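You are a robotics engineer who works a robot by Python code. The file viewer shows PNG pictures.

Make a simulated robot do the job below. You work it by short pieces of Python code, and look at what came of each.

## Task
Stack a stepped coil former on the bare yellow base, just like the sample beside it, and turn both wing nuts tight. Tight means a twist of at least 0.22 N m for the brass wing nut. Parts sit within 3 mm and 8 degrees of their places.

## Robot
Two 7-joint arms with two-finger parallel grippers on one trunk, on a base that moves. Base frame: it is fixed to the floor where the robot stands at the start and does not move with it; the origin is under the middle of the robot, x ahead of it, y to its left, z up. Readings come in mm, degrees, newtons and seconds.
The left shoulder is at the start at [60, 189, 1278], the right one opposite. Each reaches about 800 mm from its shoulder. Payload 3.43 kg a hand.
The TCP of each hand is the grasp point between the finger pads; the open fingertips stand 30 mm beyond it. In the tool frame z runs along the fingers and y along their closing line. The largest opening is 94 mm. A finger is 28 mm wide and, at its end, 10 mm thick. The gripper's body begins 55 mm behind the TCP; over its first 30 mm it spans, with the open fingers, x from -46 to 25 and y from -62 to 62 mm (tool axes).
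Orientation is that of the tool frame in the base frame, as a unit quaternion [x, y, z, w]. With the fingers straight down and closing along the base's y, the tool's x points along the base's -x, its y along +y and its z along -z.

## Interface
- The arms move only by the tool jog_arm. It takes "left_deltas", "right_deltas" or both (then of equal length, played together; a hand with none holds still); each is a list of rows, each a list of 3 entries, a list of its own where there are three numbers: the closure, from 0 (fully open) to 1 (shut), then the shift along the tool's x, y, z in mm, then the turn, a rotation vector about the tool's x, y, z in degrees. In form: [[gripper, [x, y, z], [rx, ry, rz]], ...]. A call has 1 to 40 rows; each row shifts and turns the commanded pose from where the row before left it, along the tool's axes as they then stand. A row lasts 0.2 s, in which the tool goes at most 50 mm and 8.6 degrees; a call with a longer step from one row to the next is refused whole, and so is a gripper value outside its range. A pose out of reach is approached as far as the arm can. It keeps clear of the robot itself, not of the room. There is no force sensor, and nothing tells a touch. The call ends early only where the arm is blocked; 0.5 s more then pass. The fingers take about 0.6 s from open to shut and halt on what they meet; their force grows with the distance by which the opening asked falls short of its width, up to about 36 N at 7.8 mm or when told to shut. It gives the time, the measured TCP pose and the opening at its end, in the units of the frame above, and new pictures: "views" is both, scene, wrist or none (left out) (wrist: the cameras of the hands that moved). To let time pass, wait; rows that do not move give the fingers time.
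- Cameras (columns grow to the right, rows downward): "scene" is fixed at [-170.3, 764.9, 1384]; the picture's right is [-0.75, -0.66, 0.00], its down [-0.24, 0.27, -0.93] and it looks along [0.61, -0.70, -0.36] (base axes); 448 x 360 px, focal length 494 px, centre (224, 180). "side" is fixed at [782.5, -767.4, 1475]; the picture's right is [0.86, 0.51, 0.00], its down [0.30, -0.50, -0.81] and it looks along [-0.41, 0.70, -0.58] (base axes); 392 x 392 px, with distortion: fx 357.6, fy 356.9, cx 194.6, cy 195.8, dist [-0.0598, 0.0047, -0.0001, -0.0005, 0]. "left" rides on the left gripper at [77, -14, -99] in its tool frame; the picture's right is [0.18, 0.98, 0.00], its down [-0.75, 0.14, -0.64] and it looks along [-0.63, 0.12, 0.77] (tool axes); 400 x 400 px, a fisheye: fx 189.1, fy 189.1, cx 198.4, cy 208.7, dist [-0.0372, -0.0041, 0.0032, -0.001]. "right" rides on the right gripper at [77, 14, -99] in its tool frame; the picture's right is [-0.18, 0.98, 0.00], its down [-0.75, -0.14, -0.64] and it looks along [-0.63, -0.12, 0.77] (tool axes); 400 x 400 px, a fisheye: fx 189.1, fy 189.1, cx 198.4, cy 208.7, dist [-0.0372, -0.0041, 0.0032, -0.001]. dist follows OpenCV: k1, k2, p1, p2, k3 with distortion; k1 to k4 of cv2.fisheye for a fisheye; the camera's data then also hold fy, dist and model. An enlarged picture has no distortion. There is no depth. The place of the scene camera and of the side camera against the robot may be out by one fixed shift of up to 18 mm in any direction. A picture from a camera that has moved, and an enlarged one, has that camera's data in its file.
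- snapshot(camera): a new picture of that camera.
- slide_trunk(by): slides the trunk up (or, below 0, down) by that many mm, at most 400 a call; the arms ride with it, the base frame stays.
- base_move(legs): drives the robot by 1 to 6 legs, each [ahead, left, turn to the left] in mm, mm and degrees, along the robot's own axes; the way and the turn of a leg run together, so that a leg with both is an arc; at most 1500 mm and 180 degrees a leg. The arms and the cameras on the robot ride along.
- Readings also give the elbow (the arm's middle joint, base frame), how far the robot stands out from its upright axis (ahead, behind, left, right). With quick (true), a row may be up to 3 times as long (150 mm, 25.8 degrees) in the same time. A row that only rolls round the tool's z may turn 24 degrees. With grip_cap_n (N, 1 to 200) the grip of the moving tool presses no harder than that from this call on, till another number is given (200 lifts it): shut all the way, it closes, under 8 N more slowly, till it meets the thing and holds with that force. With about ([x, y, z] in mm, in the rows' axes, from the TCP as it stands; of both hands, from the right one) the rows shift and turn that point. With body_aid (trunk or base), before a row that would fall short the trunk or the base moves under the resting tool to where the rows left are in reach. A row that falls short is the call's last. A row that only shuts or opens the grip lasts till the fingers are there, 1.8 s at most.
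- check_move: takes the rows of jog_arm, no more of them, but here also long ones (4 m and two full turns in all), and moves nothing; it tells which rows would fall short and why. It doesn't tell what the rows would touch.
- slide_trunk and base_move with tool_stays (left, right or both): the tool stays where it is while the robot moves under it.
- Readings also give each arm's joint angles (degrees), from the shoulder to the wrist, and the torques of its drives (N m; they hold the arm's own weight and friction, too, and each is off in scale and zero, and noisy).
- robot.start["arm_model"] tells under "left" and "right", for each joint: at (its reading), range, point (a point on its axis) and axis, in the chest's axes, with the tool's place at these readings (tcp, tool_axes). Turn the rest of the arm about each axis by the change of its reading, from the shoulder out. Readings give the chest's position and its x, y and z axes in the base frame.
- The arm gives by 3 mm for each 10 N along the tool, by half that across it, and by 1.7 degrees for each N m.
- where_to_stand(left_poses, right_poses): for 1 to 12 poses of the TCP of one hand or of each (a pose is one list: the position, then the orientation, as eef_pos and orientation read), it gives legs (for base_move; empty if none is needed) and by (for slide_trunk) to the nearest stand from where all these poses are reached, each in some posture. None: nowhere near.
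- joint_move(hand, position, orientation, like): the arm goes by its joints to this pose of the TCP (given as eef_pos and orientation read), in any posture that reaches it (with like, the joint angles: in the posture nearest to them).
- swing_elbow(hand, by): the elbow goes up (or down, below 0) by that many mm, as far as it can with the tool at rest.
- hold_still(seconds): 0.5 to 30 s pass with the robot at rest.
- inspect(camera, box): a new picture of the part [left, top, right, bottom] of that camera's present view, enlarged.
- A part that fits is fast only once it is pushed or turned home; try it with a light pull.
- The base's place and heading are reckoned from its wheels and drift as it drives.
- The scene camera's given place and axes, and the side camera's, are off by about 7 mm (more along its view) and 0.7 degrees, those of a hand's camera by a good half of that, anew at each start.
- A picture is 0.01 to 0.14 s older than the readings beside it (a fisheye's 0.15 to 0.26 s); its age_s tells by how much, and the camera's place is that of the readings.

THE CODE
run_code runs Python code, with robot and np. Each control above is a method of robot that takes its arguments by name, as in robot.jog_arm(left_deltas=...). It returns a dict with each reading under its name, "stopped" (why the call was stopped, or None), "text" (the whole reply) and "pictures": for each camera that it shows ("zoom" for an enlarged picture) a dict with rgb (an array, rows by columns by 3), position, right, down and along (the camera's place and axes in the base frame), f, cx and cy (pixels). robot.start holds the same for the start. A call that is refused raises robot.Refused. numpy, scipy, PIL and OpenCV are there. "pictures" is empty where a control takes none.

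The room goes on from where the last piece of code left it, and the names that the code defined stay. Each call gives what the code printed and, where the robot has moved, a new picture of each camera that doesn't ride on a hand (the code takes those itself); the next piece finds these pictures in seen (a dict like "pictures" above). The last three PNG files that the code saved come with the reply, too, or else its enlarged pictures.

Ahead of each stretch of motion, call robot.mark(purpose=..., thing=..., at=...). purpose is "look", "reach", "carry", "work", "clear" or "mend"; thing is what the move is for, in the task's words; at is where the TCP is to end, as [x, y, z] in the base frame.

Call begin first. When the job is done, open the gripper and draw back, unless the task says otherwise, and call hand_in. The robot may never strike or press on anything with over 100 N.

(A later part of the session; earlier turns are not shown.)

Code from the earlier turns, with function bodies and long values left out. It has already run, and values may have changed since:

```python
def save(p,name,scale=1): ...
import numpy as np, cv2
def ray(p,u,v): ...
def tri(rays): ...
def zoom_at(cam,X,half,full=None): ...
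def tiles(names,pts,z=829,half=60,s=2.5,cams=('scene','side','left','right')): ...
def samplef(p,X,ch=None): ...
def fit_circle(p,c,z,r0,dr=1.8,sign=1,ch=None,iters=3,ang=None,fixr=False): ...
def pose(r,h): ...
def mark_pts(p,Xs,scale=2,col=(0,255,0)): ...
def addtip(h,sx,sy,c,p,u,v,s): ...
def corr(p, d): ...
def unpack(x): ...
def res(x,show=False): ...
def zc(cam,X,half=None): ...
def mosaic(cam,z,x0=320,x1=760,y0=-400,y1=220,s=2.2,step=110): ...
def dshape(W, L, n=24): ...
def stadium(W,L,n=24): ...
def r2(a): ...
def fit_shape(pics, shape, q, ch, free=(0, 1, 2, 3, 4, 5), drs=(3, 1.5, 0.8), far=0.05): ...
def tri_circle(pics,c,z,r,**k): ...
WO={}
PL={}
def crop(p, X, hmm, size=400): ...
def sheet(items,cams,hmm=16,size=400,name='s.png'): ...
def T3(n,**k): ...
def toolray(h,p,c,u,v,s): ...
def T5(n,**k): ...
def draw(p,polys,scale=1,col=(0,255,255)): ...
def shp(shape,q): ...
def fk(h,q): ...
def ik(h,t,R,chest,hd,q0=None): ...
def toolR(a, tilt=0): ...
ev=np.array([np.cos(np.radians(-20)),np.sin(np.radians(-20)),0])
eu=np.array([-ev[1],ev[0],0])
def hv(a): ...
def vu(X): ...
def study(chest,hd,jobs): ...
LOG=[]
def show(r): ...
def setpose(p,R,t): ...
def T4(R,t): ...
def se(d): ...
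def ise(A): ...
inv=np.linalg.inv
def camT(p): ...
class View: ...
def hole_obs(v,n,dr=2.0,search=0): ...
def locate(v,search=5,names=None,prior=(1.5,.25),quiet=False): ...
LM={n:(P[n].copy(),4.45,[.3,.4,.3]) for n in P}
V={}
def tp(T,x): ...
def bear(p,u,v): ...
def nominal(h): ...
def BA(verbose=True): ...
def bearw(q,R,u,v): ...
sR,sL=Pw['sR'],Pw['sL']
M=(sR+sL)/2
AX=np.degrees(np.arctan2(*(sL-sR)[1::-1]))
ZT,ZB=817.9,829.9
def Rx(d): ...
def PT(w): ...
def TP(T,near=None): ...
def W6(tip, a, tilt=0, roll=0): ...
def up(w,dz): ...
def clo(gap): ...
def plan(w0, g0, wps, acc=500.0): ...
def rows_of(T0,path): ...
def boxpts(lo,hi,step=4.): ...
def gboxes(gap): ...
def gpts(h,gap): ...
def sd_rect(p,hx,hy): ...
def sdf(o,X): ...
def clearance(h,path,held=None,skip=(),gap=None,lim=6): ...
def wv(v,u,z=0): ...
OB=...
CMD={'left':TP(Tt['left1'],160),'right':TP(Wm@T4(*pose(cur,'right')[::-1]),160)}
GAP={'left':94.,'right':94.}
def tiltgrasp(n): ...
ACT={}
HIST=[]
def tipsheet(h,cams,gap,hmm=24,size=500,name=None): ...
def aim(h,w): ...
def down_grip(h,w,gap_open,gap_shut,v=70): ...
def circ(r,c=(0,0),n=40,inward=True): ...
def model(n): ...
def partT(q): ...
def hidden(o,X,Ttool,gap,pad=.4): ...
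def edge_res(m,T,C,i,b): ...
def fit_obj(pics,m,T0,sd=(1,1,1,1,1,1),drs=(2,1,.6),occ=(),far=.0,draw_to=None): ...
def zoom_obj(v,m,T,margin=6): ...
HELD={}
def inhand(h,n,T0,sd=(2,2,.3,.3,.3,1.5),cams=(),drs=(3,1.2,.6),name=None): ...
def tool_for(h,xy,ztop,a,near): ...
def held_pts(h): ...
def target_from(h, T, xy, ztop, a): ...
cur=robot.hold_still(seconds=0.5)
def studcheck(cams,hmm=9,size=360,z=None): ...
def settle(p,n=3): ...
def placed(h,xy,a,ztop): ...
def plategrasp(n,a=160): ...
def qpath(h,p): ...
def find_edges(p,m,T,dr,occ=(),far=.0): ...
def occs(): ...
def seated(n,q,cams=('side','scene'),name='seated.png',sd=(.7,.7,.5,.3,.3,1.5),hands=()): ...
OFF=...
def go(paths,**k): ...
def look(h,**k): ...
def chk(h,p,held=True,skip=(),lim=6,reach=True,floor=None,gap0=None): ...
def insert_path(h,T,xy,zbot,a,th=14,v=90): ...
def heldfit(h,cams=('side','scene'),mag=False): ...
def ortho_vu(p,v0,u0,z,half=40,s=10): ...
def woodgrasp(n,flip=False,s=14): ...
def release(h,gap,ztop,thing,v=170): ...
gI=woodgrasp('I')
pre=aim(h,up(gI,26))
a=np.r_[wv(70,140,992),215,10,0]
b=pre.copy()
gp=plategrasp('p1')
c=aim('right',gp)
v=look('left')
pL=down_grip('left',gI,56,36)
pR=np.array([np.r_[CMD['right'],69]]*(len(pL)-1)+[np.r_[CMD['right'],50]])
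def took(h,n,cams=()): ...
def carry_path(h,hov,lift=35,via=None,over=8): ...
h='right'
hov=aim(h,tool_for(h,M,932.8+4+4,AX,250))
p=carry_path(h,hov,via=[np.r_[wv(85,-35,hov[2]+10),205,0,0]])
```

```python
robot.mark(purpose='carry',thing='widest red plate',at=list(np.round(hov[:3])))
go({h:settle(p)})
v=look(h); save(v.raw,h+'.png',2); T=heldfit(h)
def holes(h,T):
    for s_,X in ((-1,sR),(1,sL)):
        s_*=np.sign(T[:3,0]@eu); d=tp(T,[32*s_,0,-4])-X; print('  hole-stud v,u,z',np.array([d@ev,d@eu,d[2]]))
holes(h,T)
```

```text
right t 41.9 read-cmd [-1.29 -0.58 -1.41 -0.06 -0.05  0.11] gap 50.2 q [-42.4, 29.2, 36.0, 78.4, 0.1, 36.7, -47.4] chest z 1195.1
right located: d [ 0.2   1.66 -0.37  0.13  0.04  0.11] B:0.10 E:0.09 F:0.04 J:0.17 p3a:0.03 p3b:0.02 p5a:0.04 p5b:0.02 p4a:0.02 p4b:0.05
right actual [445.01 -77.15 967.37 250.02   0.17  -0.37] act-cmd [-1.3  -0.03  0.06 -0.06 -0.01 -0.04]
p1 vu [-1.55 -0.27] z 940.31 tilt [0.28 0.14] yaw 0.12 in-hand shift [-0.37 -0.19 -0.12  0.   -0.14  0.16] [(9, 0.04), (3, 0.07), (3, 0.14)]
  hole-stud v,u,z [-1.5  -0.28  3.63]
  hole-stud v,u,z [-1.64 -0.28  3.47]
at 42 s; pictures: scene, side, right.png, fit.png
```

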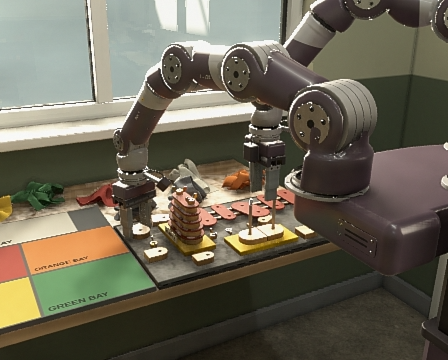

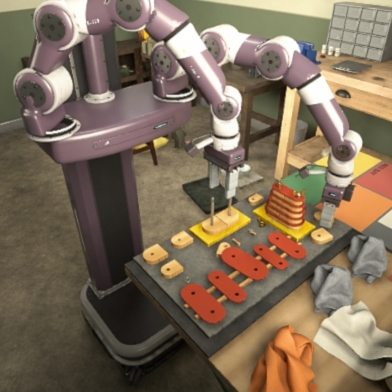

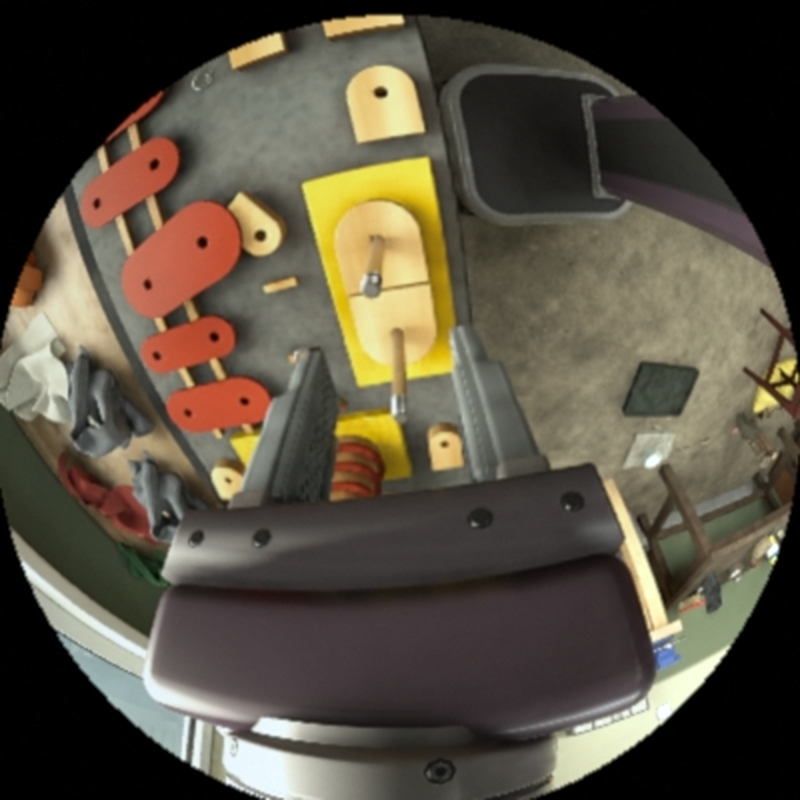

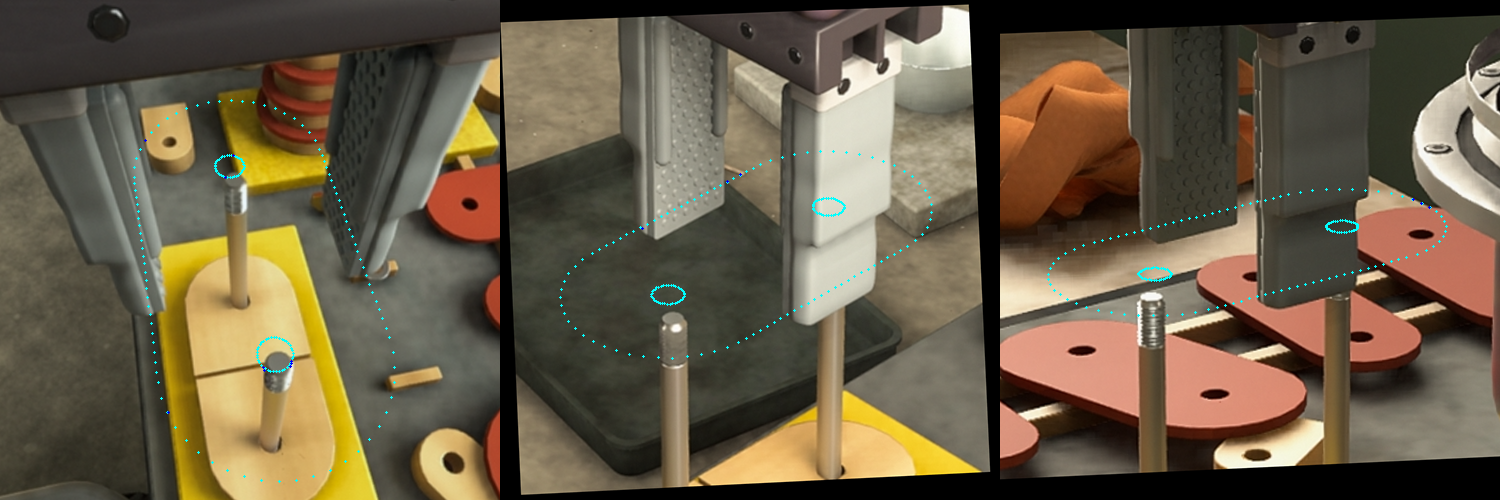

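```python
vs=View('side'); vc=View('scene')
X=wv(150,-65,830)
a=vs.crop(X,85,700); b=vc.crop(X,85,700); c_=V['right'].crop(X,85,700)
polys=[shp(stadium,PL[n]) for n in PL]+[shp(dshape,WO['E'])]
save(np.hstack([draw(a,polys),draw(b,polys)]),'s1.png'); save(draw(c_,polys),'s2.png')
```

```text
at 42 s; pictures: s1.png, s2.png
```

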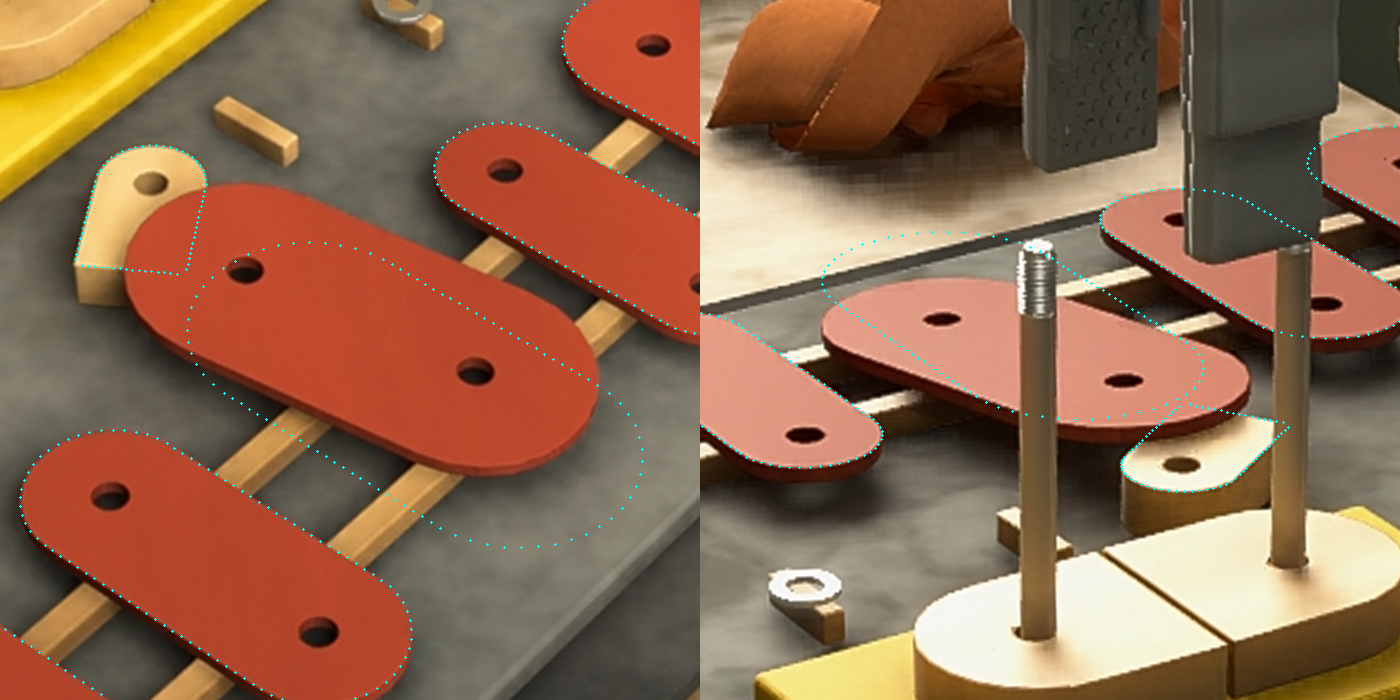

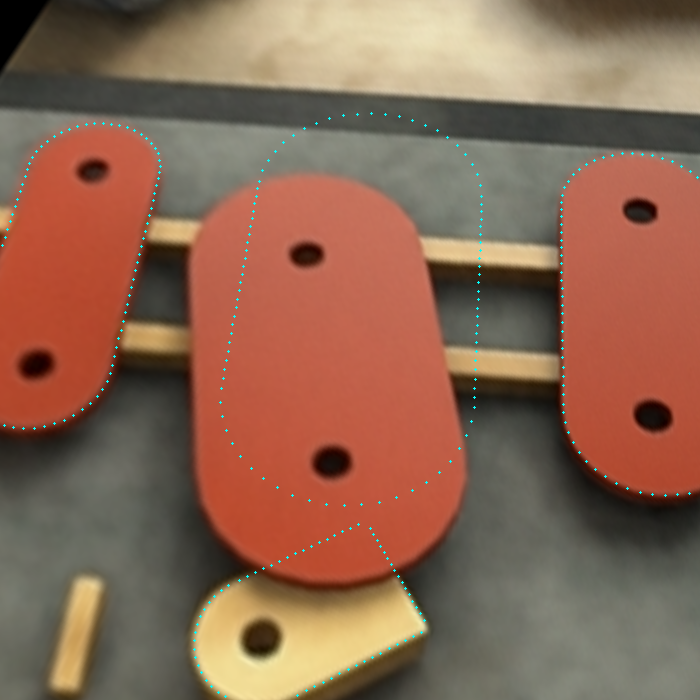

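```python
h1,_=tri([ray(a,246,269),ray(b,424,380),ray(c_,332,461)]); h2,_=tri([ray(a,475,371),ray(b,242,318),ray(c_,307,254)]); print(vu(h1),h1[2],vu(h2),h2[2],_)
x=(h2-h1)/np.linalg.norm(h2-h1); y=np.cross([0,0,1],x); y/=np.linalg.norm(y); T0=T4(np.stack([x,y,np.cross(x,y)],1),(h1+h2)/2)
m=model('p1'); ims=[]
Tp,x_,e,sg=fit_obj([zoom_obj(v,m,T0) for v in (vs,vc,V['right'])],m,T0,(1,1,1,3,2,2),occ=occs(),far=0.02,draw_to=ims); print(ise(Tp),vu(Tp[:3,3]),e,sg); save(np.hstack(ims),'s1.png')
HELD.pop('right',None)
```

```text
[115.76 -64.14] 835.3003416820542 [178.25 -51.51] 831.0239809501585 [0.21899632594631485, 0.13956397012578378, 0.14367575865572096]
[ 564.53 -183.37  832.91    0.95    3.79   -8.51] [146.94 -57.89] [(121, 0.04), (117, 0.06), (151, 0.07)] [0.03 0.02 0.02 0.09 0.03 0.04]
at 42 s; pictures: s1.png
```

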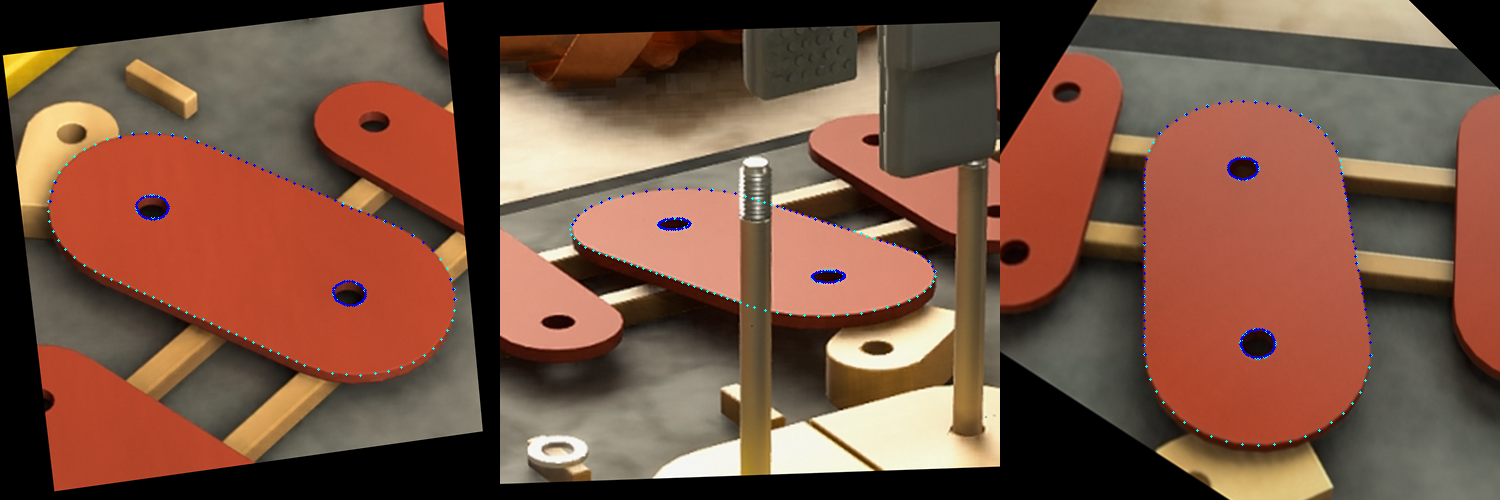

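```python
h='right'
def grasp_in_part(Tp,bite,tilt=0,sx=0):
    # camera toward the part's -x; the tips' middle 'bite' below the top face
    w=W6([sx,0,-bite],180,tilt); return Tp@PT(w)
gp=TP(grasp_in_part(Tp,6.3),171); gp[5]=0; print(gp)
OB['p1']=('stad',Tp[:2,3].copy(),-8.5,(60,64),826,835)
print(clearance(h,[np.r_[gp,66]],lim=6))
pre=aim(h,up(gp,22)); c0=CMD[h].copy()
via=np.r_[wv(95,-40,975),195,2,0]
p=plan(c0,GAP[h],[(up(c0,10),54,120,8),(via,66,200,50),(up(pre,25),66,170,15),(pre,66,90,0)]); chk(h,p,held=False,lim=10,floor=2)
robot.mark(purpose='mend',thing='widest red plate',at=list(np.round(gp[:3])))
go({h:settle(p)}); look(h); print(ACT[h]-gp)
```

```text
[ 566.06 -183.88  856.56  171.51    3.84    0.  ]
{'railA': (-0.2, 0.0), 'p5': (4.9, 0.0), 'p1': (2.7, 0.0)}
right 15 rows; near: {}
right t 45.6 read-cmd [ 0.07  0.22 -1.6  -0.08 -0.19  0.12] gap 66.1 q [-25.9, 65.0, 20.8, 46.6, 0.8, 51.1, 14.1] chest z 1196.3
right located: d [ 0.33  0.45 -0.37  0.05 -0.06 -0.01] C:0.08 E:0.11 J:0.16 p3a:0.09 p3b:0.04 p5a:0.03 p4a:0.04 p2a:0.02 p2b:0.01
right actual [ 566.78 -182.75  877.63  171.5     3.68    0.28] act-cmd [-0.57  1.09 -0.87 -0.07 -0.17  0.24]
[ 0.73  1.12 21.07 -0.01 -0.16  0.28]
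at 46 s; pictures: scene, side, 773_zoom.png, 774_zoom.png, 775_zoom.png
```

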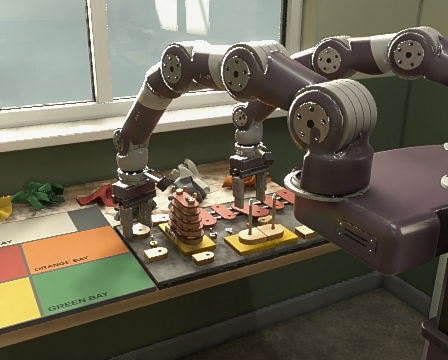

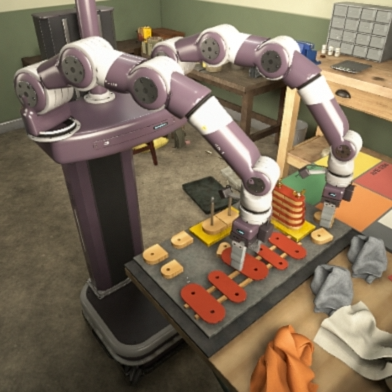

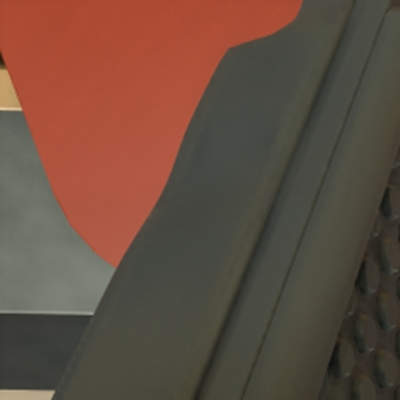

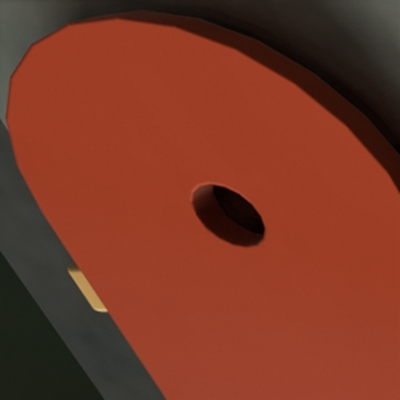

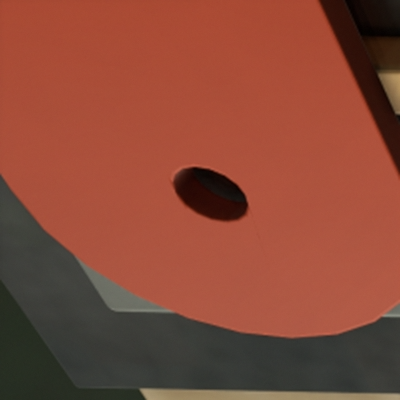

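```python
from PIL import Image as _I
def blank(): save(np.zeros((8,8,3)),'_.png')
a0=ACT[h].copy(); cur=robot.hold_still(seconds=0.8); look(h,search=2); print(ACT[h]-a0); blank()
```

```text
right located: d [ 0.24  0.42 -0.41  0.   -0.02 -0.03] C:0.04 E:0.11 J:0.18 p3a:0.07 p3b:0.05 p5a:0.03 p4a:0.02 p2a:0.03 p2b:0.01
right actual [ 566.96 -182.74  877.87  171.55    3.62    0.26] act-cmd [-0.4   1.1  -0.63 -0.02 -0.23  0.22]
[ 0.17  0.01  0.24  0.05 -0.06 -0.02]
at 46 s; pictures: scene, side, _.png
```

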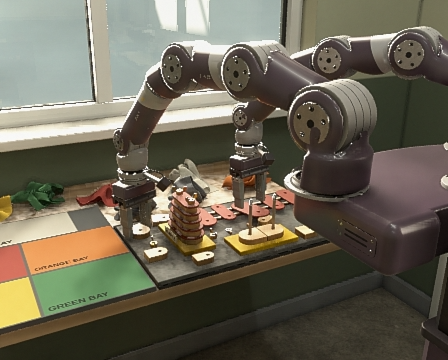

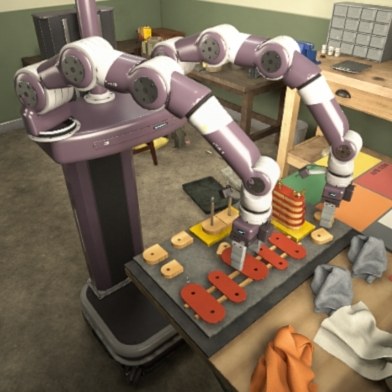

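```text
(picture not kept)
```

```python
OFF[h][:3]=[-.45,.5,-.2]; ACT[h]=CMD[h]+OFF[h]; c=aim(h,gp)
go({h:settle(plan(CMD[h],66,[(up(c,12),66,60,5),(c,66,30,0)]))}); look(h,search=2); print(ACT[h]-gp,(inv(PT(ACT[h]))@Tp)[:3,3])
go({h:settle(np.array([np.r_[CMD[h],50]]),1)}); look(h,search=2)
T=inhand(h,'p1',Tp,sd=(1,1,.5,.5,.5,1),cams=('side','scene')); HELD[h]=('p1',inv(PT(ACT[h]))@T); print(ise(HELD[h][1])); OB.pop('p1')
```

```text
right t 47.9 read-cmd [1.32 1.76 0.14 0.08 0.08 0.07] gap 66.0 q [-25.6, 69.1, 19.8, 43.9, 1.5, 51.0, 13.3] chest z 1196.8
right located: d [-0.17  0.27 -0.37 -0.09  0.03  0.07] E:0.08 J:0.18 p3a:0.06 p3b:0.05 p5a:0.03 p4a:0.02 p2a:0.01 p2b:0.03
right actual [ 567.36 -183.5   857.52  171.62    4.     -0.16] act-cmd [ 0.85  0.88  0.76  0.09 -0.07  0.05]
[ 1.3   0.38  0.96  0.1   0.16 -0.16] [ 1.09 -0.35 24.74]
right t 48.7 read-cmd [ 1.42  1.86  0.04  0.09 -0.03 -0.05] gap 58.8 q [-25.6, 69.0, 19.9, 44.0, 1.7, 50.8, 13.2] chest z 1196.8
right located: d [ 0.39 -0.3  -0.31 -0.02  0.02  0.12] E:0.24 J:0.12 p3a:0.05 p3b:0.02 p5a:0.07 p4a:0.05 p2a:0.05 p2b:0.04
right actual [ 567.52 -183.27  857.45  171.6     3.99   -0.32] act-cmd [ 1.01  1.1   0.69  0.07 -0.09 -0.11]
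p1 at [ 564.6  -182.87  833.      1.36    3.67   -8.33] shift [-0.01  0.5   0.08  0.41 -0.08  0.19] [(153, 0.05), (66, 0.14), (75, 0.08)]
[  1.24  -0.17  24.6    0.16 179.77  -1.19]
at 49 s; pictures: scene, side, fit_right.png
```

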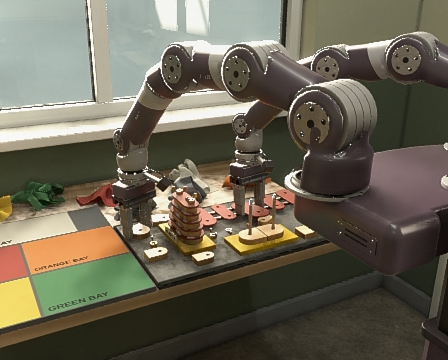

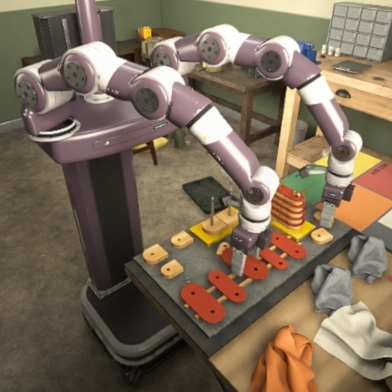

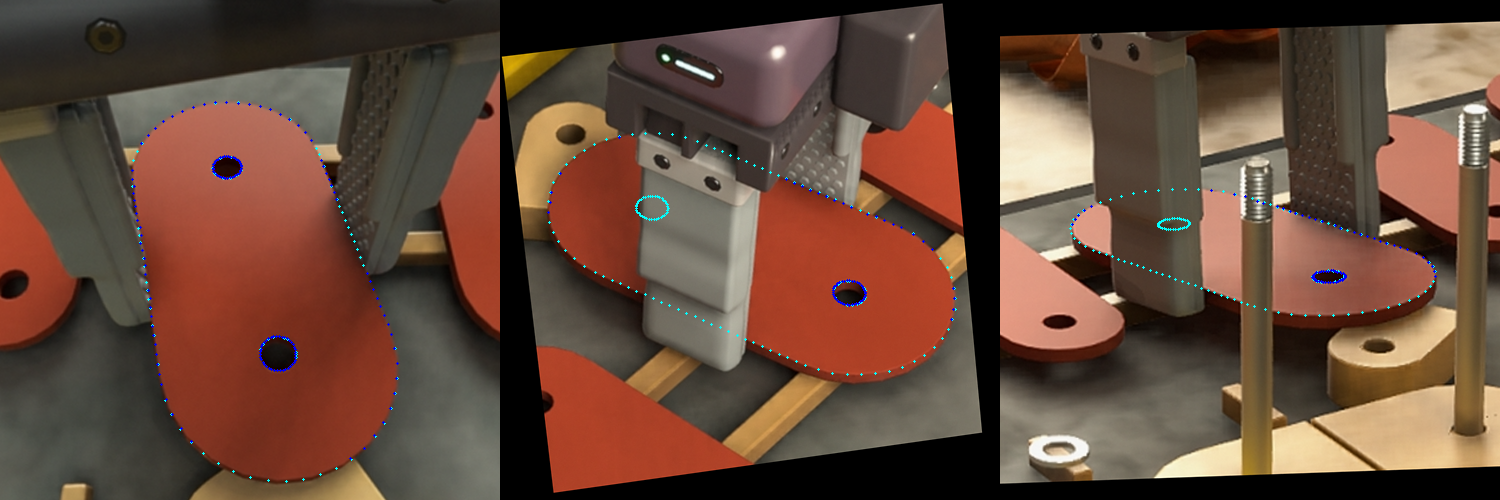

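```python
def relfit(h,sd=(1,1,1.5,1,2,1),cams=('side','scene')):
    n=HELD[h][0]; m=model(n); T0=PT(ACT[h])@HELD[h][1]; ims=[]
    pics=[zoom_obj(V[h],m,T0)]+[zoom_obj(View(c),m,T0) for c in cams]
    T,x,e,sg=fit_obj(pics,m,T0,sd,(2.5,1.2,.6),occ=occs(),far=-.02,draw_to=ims); save(np.hstack(ims),'fit.png')
    print(n,'in-hand shift',x,e,'gap',cur[h+'_finger_gap']); return T
go({h:settle(plan(CMD[h],GAP[h],[(up(CMD[h],7),GAP[h],40,0)]))}); look(h,search=2.5); T=relfit(h)
cur=robot.hold_still(seconds=1.5); look(h,search=2.5); T=relfit(h)
```

```text
right t 49.8 read-cmd [ 0.42  0.65 -1.46  0.09  0.07  0.07] gap 58.8 q [-25.6, 68.0, 20.1, 44.7, 1.5, 51.1, 13.4] chest z 1195.0
right located: d [ 0.04  0.29 -0.48 -0.02 -0.04  0.04] E:0.07 J:0.17 p3a:0.06 p3b:0.05 p5a:0.04 p4a:0.01 p2a:0.02 p2b:0.02
right actual [ 567.28 -183.69  862.97  171.63    4.08   -0.15] act-cmd [ 0.77  0.69 -0.79  0.1   0.    0.07]
p1 in-hand shift [-0.01  0.01  0.05  0.03 -0.02  0.03] [(150, 0.09), (65, 0.08), (72, 0.06)] gap 58.8
right located: d [ 0.    0.29 -0.48 -0.03 -0.04  0.04] E:0.07 J:0.16 p3a:0.07 p3b:0.05 p5a:0.04 p4a:0.01 p2a:0.02 p2b:0.01
right actual [ 567.29 -183.66  862.98  171.63    4.07   -0.15] act-cmd [ 0.78  0.71 -0.78  0.1  -0.01  0.07]
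p1 in-hand shift [ 0.01  0.02  0.03  0.   -0.01  0.03] [(151, 0.07), (67, 0.11), (72, 0.06)] gap 58.8
at 51 s; pictures: scene, side, fit.png
```

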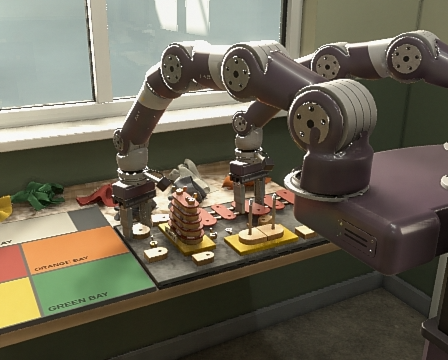

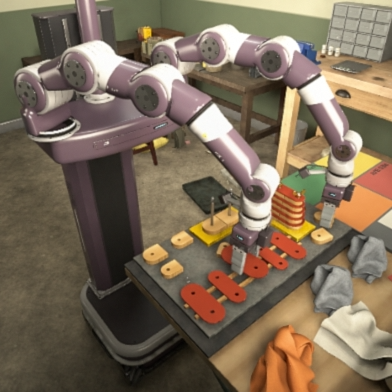

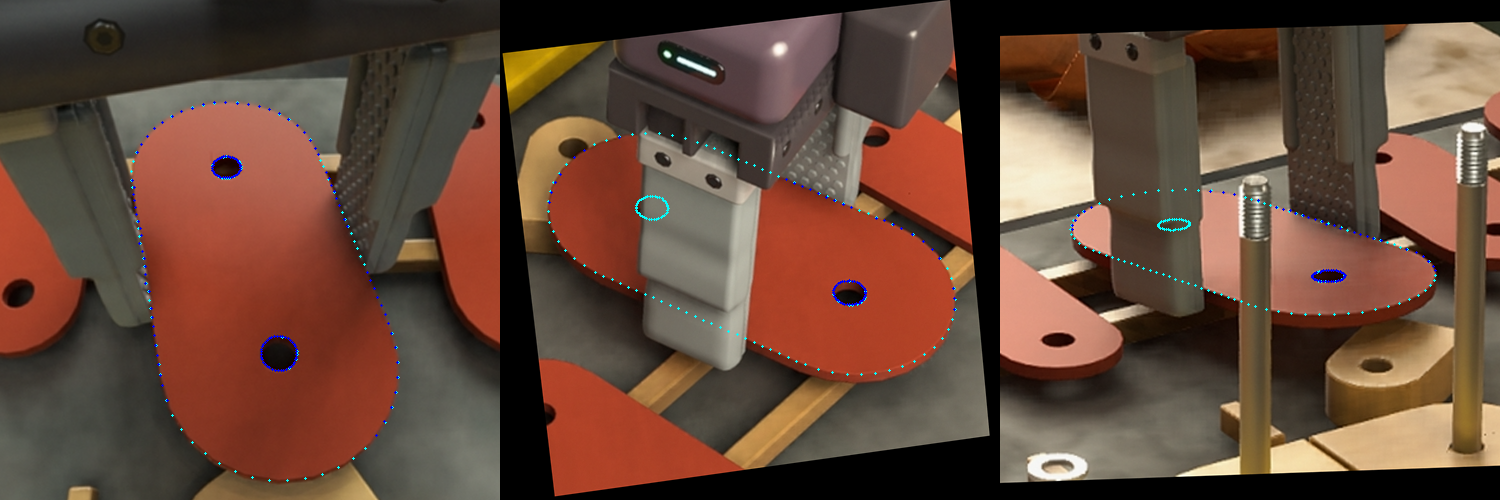

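```python
OFF[h][:3]=[-.9,.1,-.1]; ACT[h]=CMD[h]+OFF[h]
hov=aim(h,tool_for(h,M,932.8+4+5.5,AX,250)); print(hov)
p=carry_path(h,hov,lift=30,via=[np.r_[wv(80,-33,hov[2]+10),210,2,0]]); chk(h,p,lim=8)
robot.mark(purpose='carry',thing='widest red plate',at=list(np.round(hov[:3])))
go({h:settle(p)})
v=look(h); save(v.raw,h+'.png',2); T=heldfit(h); holes(h,T)
```

```text
[447.15 -77.4  966.99 249.69   0.24   0.69]
right 15 rows; near: {'railA': (6.9, 0.0), 'held-railB': (6.1, 0.0), 'held-E': (6.5, 0.0), 'held-sR': (5.7, 15.0), 'held-sL': (5.7, 15.0)}
right t 55.0 read-cmd [ 0.98 -1.68 -2.19 -0.09 -0.13  0.07] gap 58.8 q [-42.4, 29.5, 35.6, 78.9, -1.1, 35.6, -45.9] chest z 1196.8
right located: d [ 1.23  1.25 -0.4   0.08 -0.03  0.02] B:0.06 E:0.04 p3a:0.03 p3b:0.01 p5a:0.03 p5b:0.02 p4a:0.03 p4b:0.09
right actual [447.42 -78.5  965.76 249.61   0.17   0.69] act-cmd [ 0.27 -1.1  -1.22 -0.09 -0.06  0.  ]
p1 vu [ 1.64 -0.97] z 941.11 tilt [ 0.27 -0.19] yaw -0.19 in-hand shift [-0.26 -0.16 -0.06  0.2  -0.13 -0.01] [(121, 0.11), (61, 0.08), (68, 0.05)]
  hole-stud v,u,z [ 1.51 -0.96  4.25]
  hole-stud v,u,z [ 1.73 -0.95  4.46]
at 55 s; pictures: scene, side, right.png, fit.png
```

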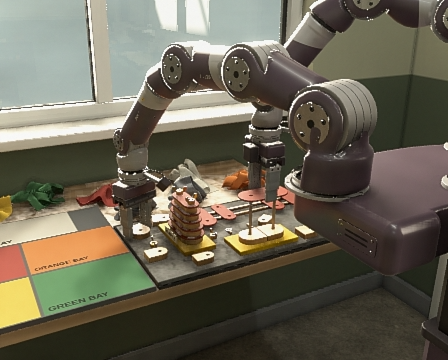

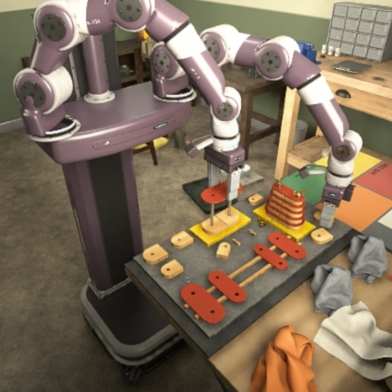

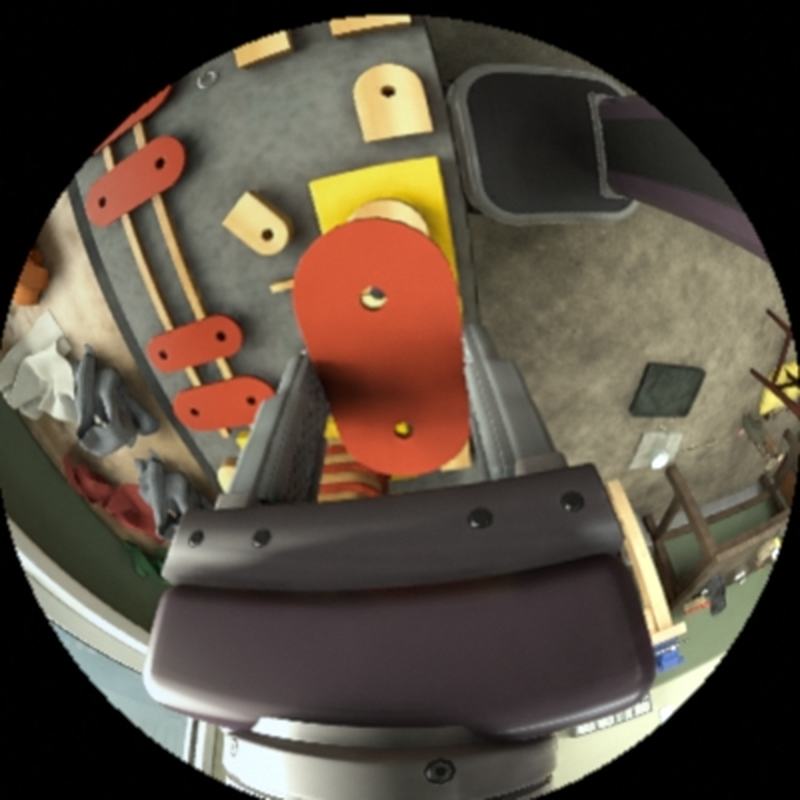

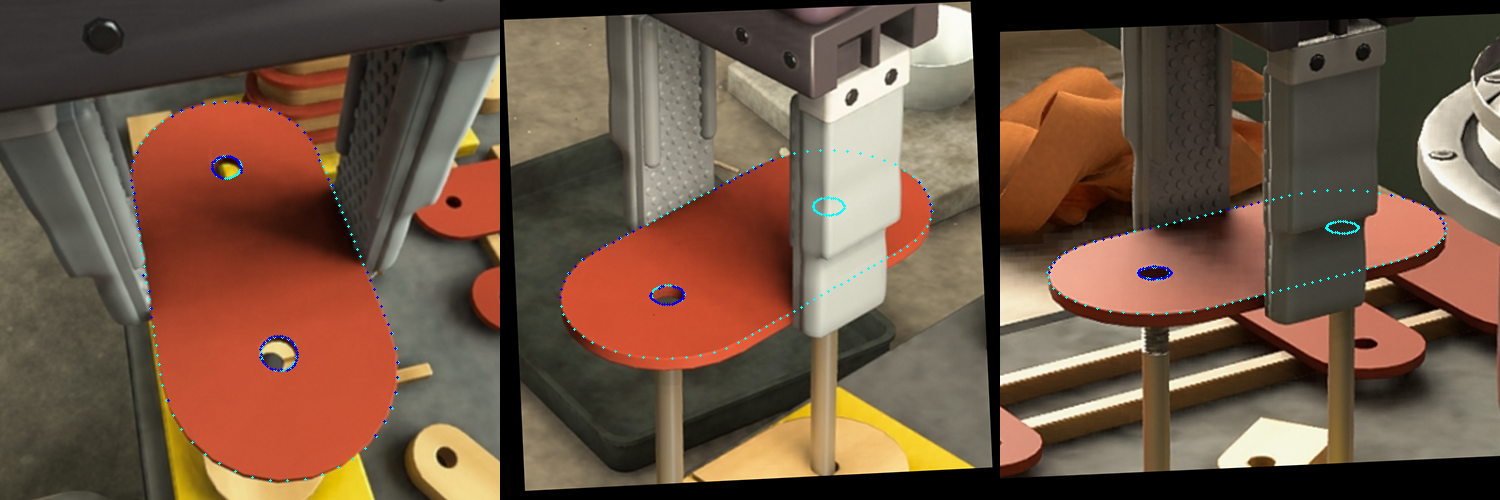

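```python
c=target_from(h,T,M,932.8+4+1.2,AX); print(c-CMD[h])
go({h:settle(plan(CMD[h],GAP[h],[(c,GAP[h],15,0)]),2)}); look(h,search=2); T=heldfit(h); holes(h,T)
```

```text
[-1.3   1.59 -3.12  0.19  0.19  0.27]
right t 55.9 read-cmd [ 0.96  0.82 -1.87 -0.29  0.14  0.05] gap 58.8 q [-43.1, 29.9, 35.7, 78.7, -2.0, 35.2, -44.5] chest z 1196.8
right located: d [-0.14  0.86 -0.91  0.05 -0.01  0.05] B:0.06 E:0.06 p3a:0.03 p3b:0.02 p5a:0.04 p5b:0.01 p4a:0.02 p4b:0.06
right actual [446.83 -75.56 963.26 249.57   0.56   1.03] act-cmd [ 0.97  0.25 -0.61 -0.31  0.14  0.07]
p1 vu [0.27 1.54] z 938.47 tilt [-0.27  0.17] yaw -0.34 in-hand shift [-0.15 -0.2  -0.21  0.01 -0.17 -0.12] [(130, 0.1), (69, 0.13), (64, 0.06)]
  hole-stud v,u,z [0.1  1.52 1.8 ]
  hole-stud v,u,z [0.47 1.53 1.62]
at 56 s; pictures: scene, side, fit.png
```

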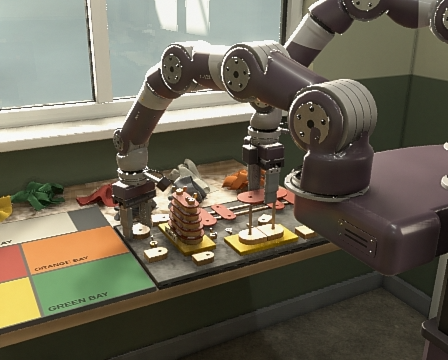

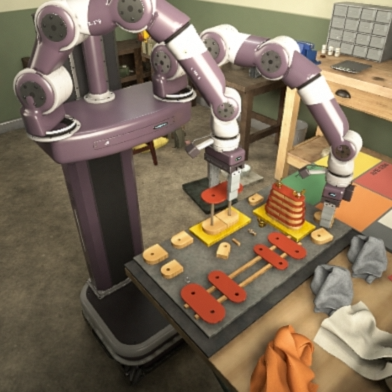

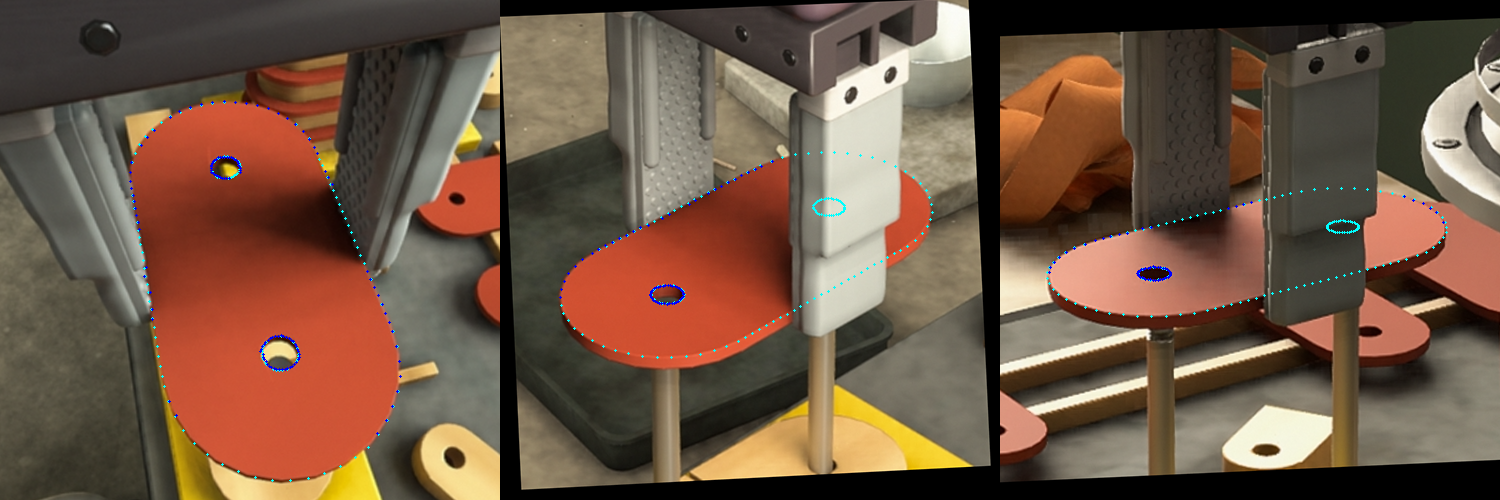

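```python
def nudge(h,dv,du,dz,da=0,v=12,n=2):
    c=CMD[h].copy(); c[:3]+=dv*ev+du*eu+[0,0,dz]; c[3]+=da
    go({h:settle(plan(CMD[h],GAP[h],[(c,GAP[h],v,0)]),n)})
nudge(h,-.25,-1.15,-.7); look(h,search=2); T=heldfit(h); holes(h,T)
```

```text
right t 56.8 read-cmd [-0.61  0.61 -0.77 -0.19  0.04  0.11] gap 58.8 q [-43.1, 29.5, 35.9, 79.2, -2.0, 34.9, -44.5] chest z 1196.8
right located: d [ 0.61  0.6  -0.12  0.   -0.05  0.09] B:0.05 E:0.06 p3a:0.03 p3b:0.02 p5a:0.03 p5b:0.01 p4a:0.03 p4b:0.06
right actual [444.32 -76.27 962.68 249.59   0.47   1.06] act-cmd [-0.91  0.53 -0.49 -0.3   0.05  0.1 ]
p1 vu [-1.88  0.06] z 938.18 tilt [-0.27  0.2 ] yaw -0.35 in-hand shift [-0.13 -0.16  0.08  0.03 -0.05 -0.15] [(138, 0.1), (74, 0.14), (64, 0.09)]
  hole-stud v,u,z [-2.06  0.04  1.53]
  hole-stud v,u,z [-1.67  0.04  1.31]
at 57 s; pictures: scene, side, fit.png
```

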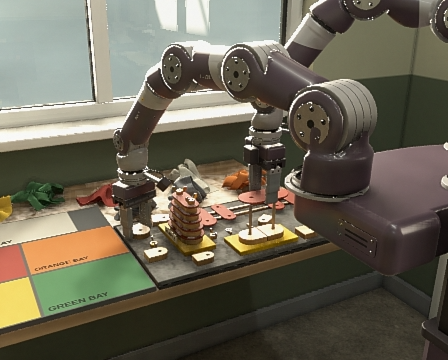

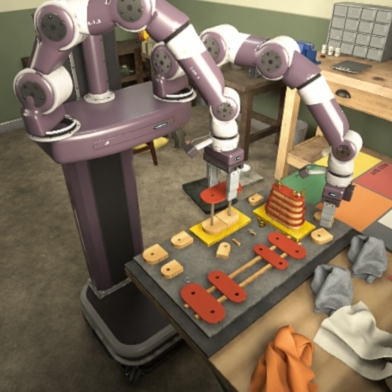

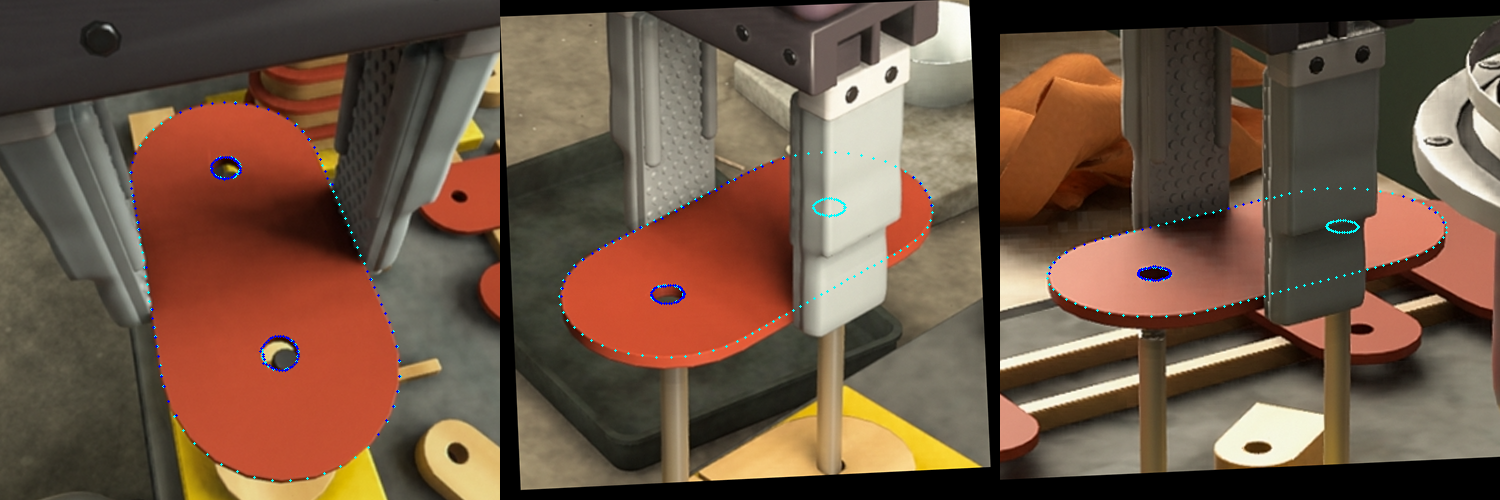

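```python
for r in LOG:
    print(r['time_s'],r['robot x, y, heading'],r['chest position'],np.array(r['chest axes'])[2,:2]*1000,np.degrees(np.arctan2(r['chest axes'][1][0],r['chest axes'][0][0])).round(2),r['right_joint angles'],r['right_joint torques'][:4])
for e in HIST:
    if e[0]=='right': print(e[1][:3],e[2]-e[1],e[3]-e[2])
print(cur['text'])
```

```text
1.9 [56.7, -44.5, -19.8] [59.7, -45.1, 1277.3] [ 1.  -1.7] 19.92 [49.3, 3.2, 51.9, 85.5, 0.0, 39.5, -49.3] [0.35, -10.46, -9.27, -4.2]
3.5 [56.7, -44.4, -19.8] [59.5, -44.4, 1193.0] [ 0.5 -0.9] 19.91 [49.4, 3.1, 51.9, 85.3, 0.0, 39.7, -49.3] [0.43, -9.68, -9.04, -4.72]
8.2 [56.7, -44.4, -19.8] [61.9, -43.1, 1192.8] [ 1.7 -0.2] 19.91 [-8.5, 28.7, 60.3, 70.4, 64.3, 32.9, 40.0] [0.35, -12.66, -8.37, -2.81]
9.9 [56.7, -44.4, -19.8] [61.4, -43.3, 1190.3] [ 1.6 -0.4] 19.91 [-7.8, 32.3, 63.9, 64.4, 67.1, 32.7, 36.6] [0.41, -12.35, -8.41, -2.92]
12.4 [56.7, -44.4, -19.8] [61.2, -43.0, 1190.3] [ 1.5 -0.2] 19.91 [-25.2, 11.1, 57.1, 84.3, 65.7, 29.9, 55.6] [0.18, -11.59, -9.17, -4.27]
13.1 [56.7, -44.4, -19.8] [61.2, -43.0, 1190.3] [ 1.5 -0.1] 19.91 [-24.9, 11.1, 57.7, 84.2, 66.4, 29.7, 55.0] [0.37, -11.38, -9.35, -3.48]
14.8 [56.6, -44.4, -19.8] [60.0, -42.6, 1191.5] [1.  0.5] 19.9 [-24.4, 14.3, 60.3, 80.3, 69.3, 29.8, 51.2] [2.68, -10.95, -9.06, -3.93]
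16.6 [56.7, -44.4, -19.8] [61.0, -42.8, 1190.7] [1.2 0. ] 19.91 [-24.7, 26.0, 68.9, 65.8, 79.6, 27.8, 39.7] [0.62, -11.74, -8.86, -3.68]
19.1 [56.7, -44.4, -19.8] [60.7, -42.9, 1190.7] [1. 0.] 19.91 [-25.0, 11.1, 55.6, 85.6, 65.4, 30.1, 56.4] [0.79, -10.49, -9.31, -4.11]
25.6 [56.7, -44.4, -19.8] [62.4, -42.8, 1196.3] [2.2 0. ] 19.91 [-24.5, 65.3, 21.0, 45.1, -0.2, 48.5, 24.9] [0.44, -17.4, -10.32, -5.04]
28.3 [56.7, -44.4, -19.8] [62.4, -43.3, 1196.3] [ 2.2 -0.4] 19.91 [-24.5, 65.3, 21.1, 45.1, -0.2, 48.5, 24.9] [0.53, -18.02, -10.06, -4.94]
29.6 [56.7, -44.4, -19.8] [62.5, -42.7, 1196.3] [2.2 0.1] 19.91 [-24.5, 65.3, 21.1, 45.2, -0.2, 48.5, 24.9] [0.58, -17.78, -10.24, -5.0]
31.6 [56.7, -44.4, -19.8] [62.4, -42.8, 1196.3] [2.2 0. ] 19.91 [-24.4, 65.4, 21.0, 45.1, -0.2, 48.5, 24.9] [0.66, -18.55, -9.87, -4.73]
36.1 [56.7, -44.4, -19.8] [62.9, -42.7, 1196.4] [2.6 0.1] 19.91 [-24.3, 69.2, 20.3, 42.8, 0.0, 47.5, 24.5] [0.2, -16.0, -9.12, -4.36]
37.8 [56.7, -44.4, -19.8] [62.9, -42.3, 1196.4] [2.6 0.4] 19.91 [-24.2, 69.2, 20.3, 42.8, 0.0, 47.5, 24.4] [1.23, -16.31, -8.79, -3.93]
41.9 [56.7, -44.4, -19.8] [60.6, -43.5, 1195.1] [2.4 0.6] 19.91 [-42.4, 29.2, 36.0, 78.4, 0.1, 36.7, -47.4] [0.64, -13.68, -9.3, -4.14]
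45.6 [56.7, -44.4, -19.8] [62.9, -43.0, 1196.3] [2.9 0.2] 19.91 [-25.9, 65.0, 20.8, 46.6, 0.8, 51.1, 14.1] [0.51, -18.35, -9.91, -4.59]
47.9 [56.7, -44.4, -19.8] [61.3, -43.0, 1196.8] [2.4 0.2] 19.91 [-25.6, 69.1, 19.8, 43.9, 1.5, 51.0, 13.3] [0.32, -16.5, -9.03, -4.35]
48.7 [56.7, -44.4, -19.8] [61.6, -42.8, 1196.8] [2.5 0.4] 19.91 [-25.6, 69.0, 19.9, 44.0, 1.7, 50.8, 13.2] [0.78, -15.96, -8.21, -3.61]
49.8 [56.7, -44.4, -19.8] [62.1, -43.7, 1195.0] [2.9 0.2] 19.91 [-25.6, 68.0, 20.1, 44.7, 1.5, 51.1, 13.4] [0.45, -18.33, -9.95, -4.67]
55.0 [56.7, -44.4, -19.8] [61.9, -43.2, 1196.8] [2.4 0.5] 19.91 [-42.4, 29.5, 35.6, 78.9, -1.1, 35.6, -45.9] [0.55, -13.41, -9.71, -4.29]
55.9 [56.7, -44.4, -19.8] [62.0, -43.2, 1196.8] [2.4 0.6] 19.91 [-43.1, 29.9, 35.7, 78.7, -2.0, 35.2, -44.5] [0.52, -14.4, -9.37, -3.94]
56.8 [56.7, -44.4, -19.8] [62.0, -43.2, 1196.8] [2.4 0.6] 19.91 [-43.1, 29.5, 35.9, 79.2, -2.0, 34.9, -44.5] [0.5, -13.79, -9.36, -4.16]
[ 445.72 -218.53  880.88] [-1.01  0.91 -1.21 -0.07 -0.39  0.3 ] [-0.01  0.21  0.85  0.09  0.01  0.03]
[ 446.73 -219.43  854.09] [-1.71 -0.93 -1.47 -0.19 -0.19 -0.2 ] [-0.21  0.04  0.03  0.07  0.08  0.04]
[ 435.05 -112.88  973.01] [-1.13  0.82 -0.04 -0.06 -0.37 -0.07] [-0.68 -0.11 -1.75  0.11  0.14 -0.08]
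[ 434.58 -114.68  969.78] [-1.57  1.04 -0.7   0.37 -0.39 -0.3 ] [ 0.17 -1.11 -0.15 -0.45  0.02  0.04]
[ 435.05 -114.83  946.54] [-1.12  0.01 -0.27 -0.06 -0.23 -0.  ] [-0.07 -0.74 -0.17 -0.04  0.28  0.23]
[ 434.3  -113.85  864.99] [-0.28 -0.46  1.96 -0.08 -0.19  0.26] [ 0.19 -0.12 -3.06  0.09  0.08 -0.19]
[ 434.3  -113.85  864.99] [-0.45 -0.92 -0.4  -0.09 -0.15  0.13] [ 0.35  0.34 -0.7   0.08  0.03  0.03]
[ 583.72 -197.44  878.8 ] [-0.84 -0.41 -0.23 -0.08 -0.2   0.29] [-0.12 -0.05 -0.94 -0.04  0.1   0.05]
[ 584.11 -197.94  856.43] [-0.08 -0.8   0.25 -0.   -0.3   0.24] [-0.72  0.18 -0.77  0.02  0.06  0.06]
[ 584.11 -197.94  856.43] [ 0.13 -0.8   0.44 -0.02 -0.28  0.23] [-0.78 -0.   -0.77  0.09  0.05  0.05]
[446.31 -77.12 967.31] [-1.3  -0.03  0.06 -0.06 -0.01 -0.04] [-0.16 -0.85 -1.15  0.05 -0.11  0.12]
[ 567.36 -183.84  878.5 ] [-0.57  1.09 -0.87 -0.07 -0.17  0.24] [-0.11 -0.16 -0.5   0.03 -0.06 -0.05]
[ 567.36 -183.84  878.5 ] [-0.4   1.1  -0.63 -0.02 -0.23  0.22] [-0.16 -0.16 -0.58 -0.01 -0.01 -0.03]
[ 566.51 -184.38  856.76] [ 0.85  0.88  0.76  0.09 -0.07  0.05] [-0.13  0.15 -0.57  0.04  0.1   0.05]
[ 566.51 -184.38  856.76] [ 1.01  1.1   0.69  0.07 -0.09 -0.11] [ 0.23 -0.55 -0.09  0.08  0.03  0.08]
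[ 566.51 -184.38  863.76] [ 0.77  0.69 -0.79  0.1   0.    0.07] [ 0.03  0.05 -0.58  0.06  0.02 -0.02]
[ 566.51 -184.38  863.76] [ 0.78  0.71 -0.78  0.1  -0.01  0.07] [ 0.03  0.08 -0.59  0.05  0.02 -0.02]
[447.15 -77.4  966.99] [ 0.27 -1.1  -1.22 -0.09 -0.06  0.  ] [ 0.72 -1.08 -0.98  0.04 -0.08  0.01]
[445.85 -75.81 963.87] [ 0.97  0.25 -0.61 -0.31  0.14  0.07] [-0.11  0.07 -1.18  0.05 -0.04  0.04]
[445.23 -76.8  963.17] [-0.91  0.53 -0.49 -0.3   0.05  0.1 ] [ 0.23 -0.58 -0.46  0.1   0.    0.01]
time_s: 56.8
left_eef_pos: [696.5, 89.2, 850.7]
left_orientation: [-0.01, 1.0, -0.001, -0.001]
left_finger_gap: 45.1
left_joint angles: [17.3, 70.6, 10.3, 58.3, 0.1, 40.9, 3.7]
left_joint torques: [0.04, -16.36, -9.82, -3.6, -0.01, -0.03, 0.0]
left_elbow: [493.3, 100.1, 1241.5]
right_eef_pos: [444.4, -77.6, 962.4]
right_orientation: [-0.57, 0.822, -0.01, 0.002]
right_finger_gap: 58.8
right_joint angles: [-43.1, 29.5, 35.9, 79.2, -2.0, 34.9, -44.5]
right_joint torques: [0.5, -13.79, -9.36, -4.16, 0.02, 0.01, 0.06]
right_elbow: [269.3, -150.2, 1370.9]
right joints allow a turn about the tool's z of: [210.0, -120.0]
trunk travel left (down, up): [-765.0, 225.0]
robot x, y, heading: [56.7, -44.4, -19.8]
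stands out: [605.0, 258.0, 397.0, 280.0]
chest position: [62.0, -43.2, 1196.8]
chest axes: [[0.9402, -0.3405, -0.0021], [0.3405, 0.9402, -0.0013], [0.0024, 0.0006, 1.0]]
at 57 s; pictures: none, as the robot has not moved
```

```python
nudge(h,1.35,0,-.6); look(h,search=2); T=heldfit(h); holes(h,T)
```

```text
right t 57.7 read-cmd [ 0.22  0.28 -0.87 -0.19  0.04  0.11] gap 58.8 q [-43.0, 29.8, 35.9, 79.0, -2.0, 34.9, -44.6] chest z 1196.8
right located: d [ 0.65  0.79  0.02  0.07 -0.03  0.1 ] B:0.03 E:0.04 p3a:0.03 p3b:0.02 p5a:0.02 p5b:0.01 p4a:0.04 p4b:0.05
right actual [445.26 -76.45 961.48 249.58   0.5    1.04] act-cmd [-1.23  0.82 -1.08 -0.3   0.08  0.08]
p1 vu [-0.95  0.16] z 937.05 tilt [-0.24  0.19] yaw -0.36 in-hand shift [-0.17 -0.15  0.14  0.04 -0.09 -0.15] [(133, 0.11), (70, 0.12), (62, 0.09)]
  hole-stud v,u,z [-1.13  0.15  0.4 ]
  hole-stud v,u,z [-0.73  0.15  0.19]
at 58 s; pictures: scene, side, fit.png
```

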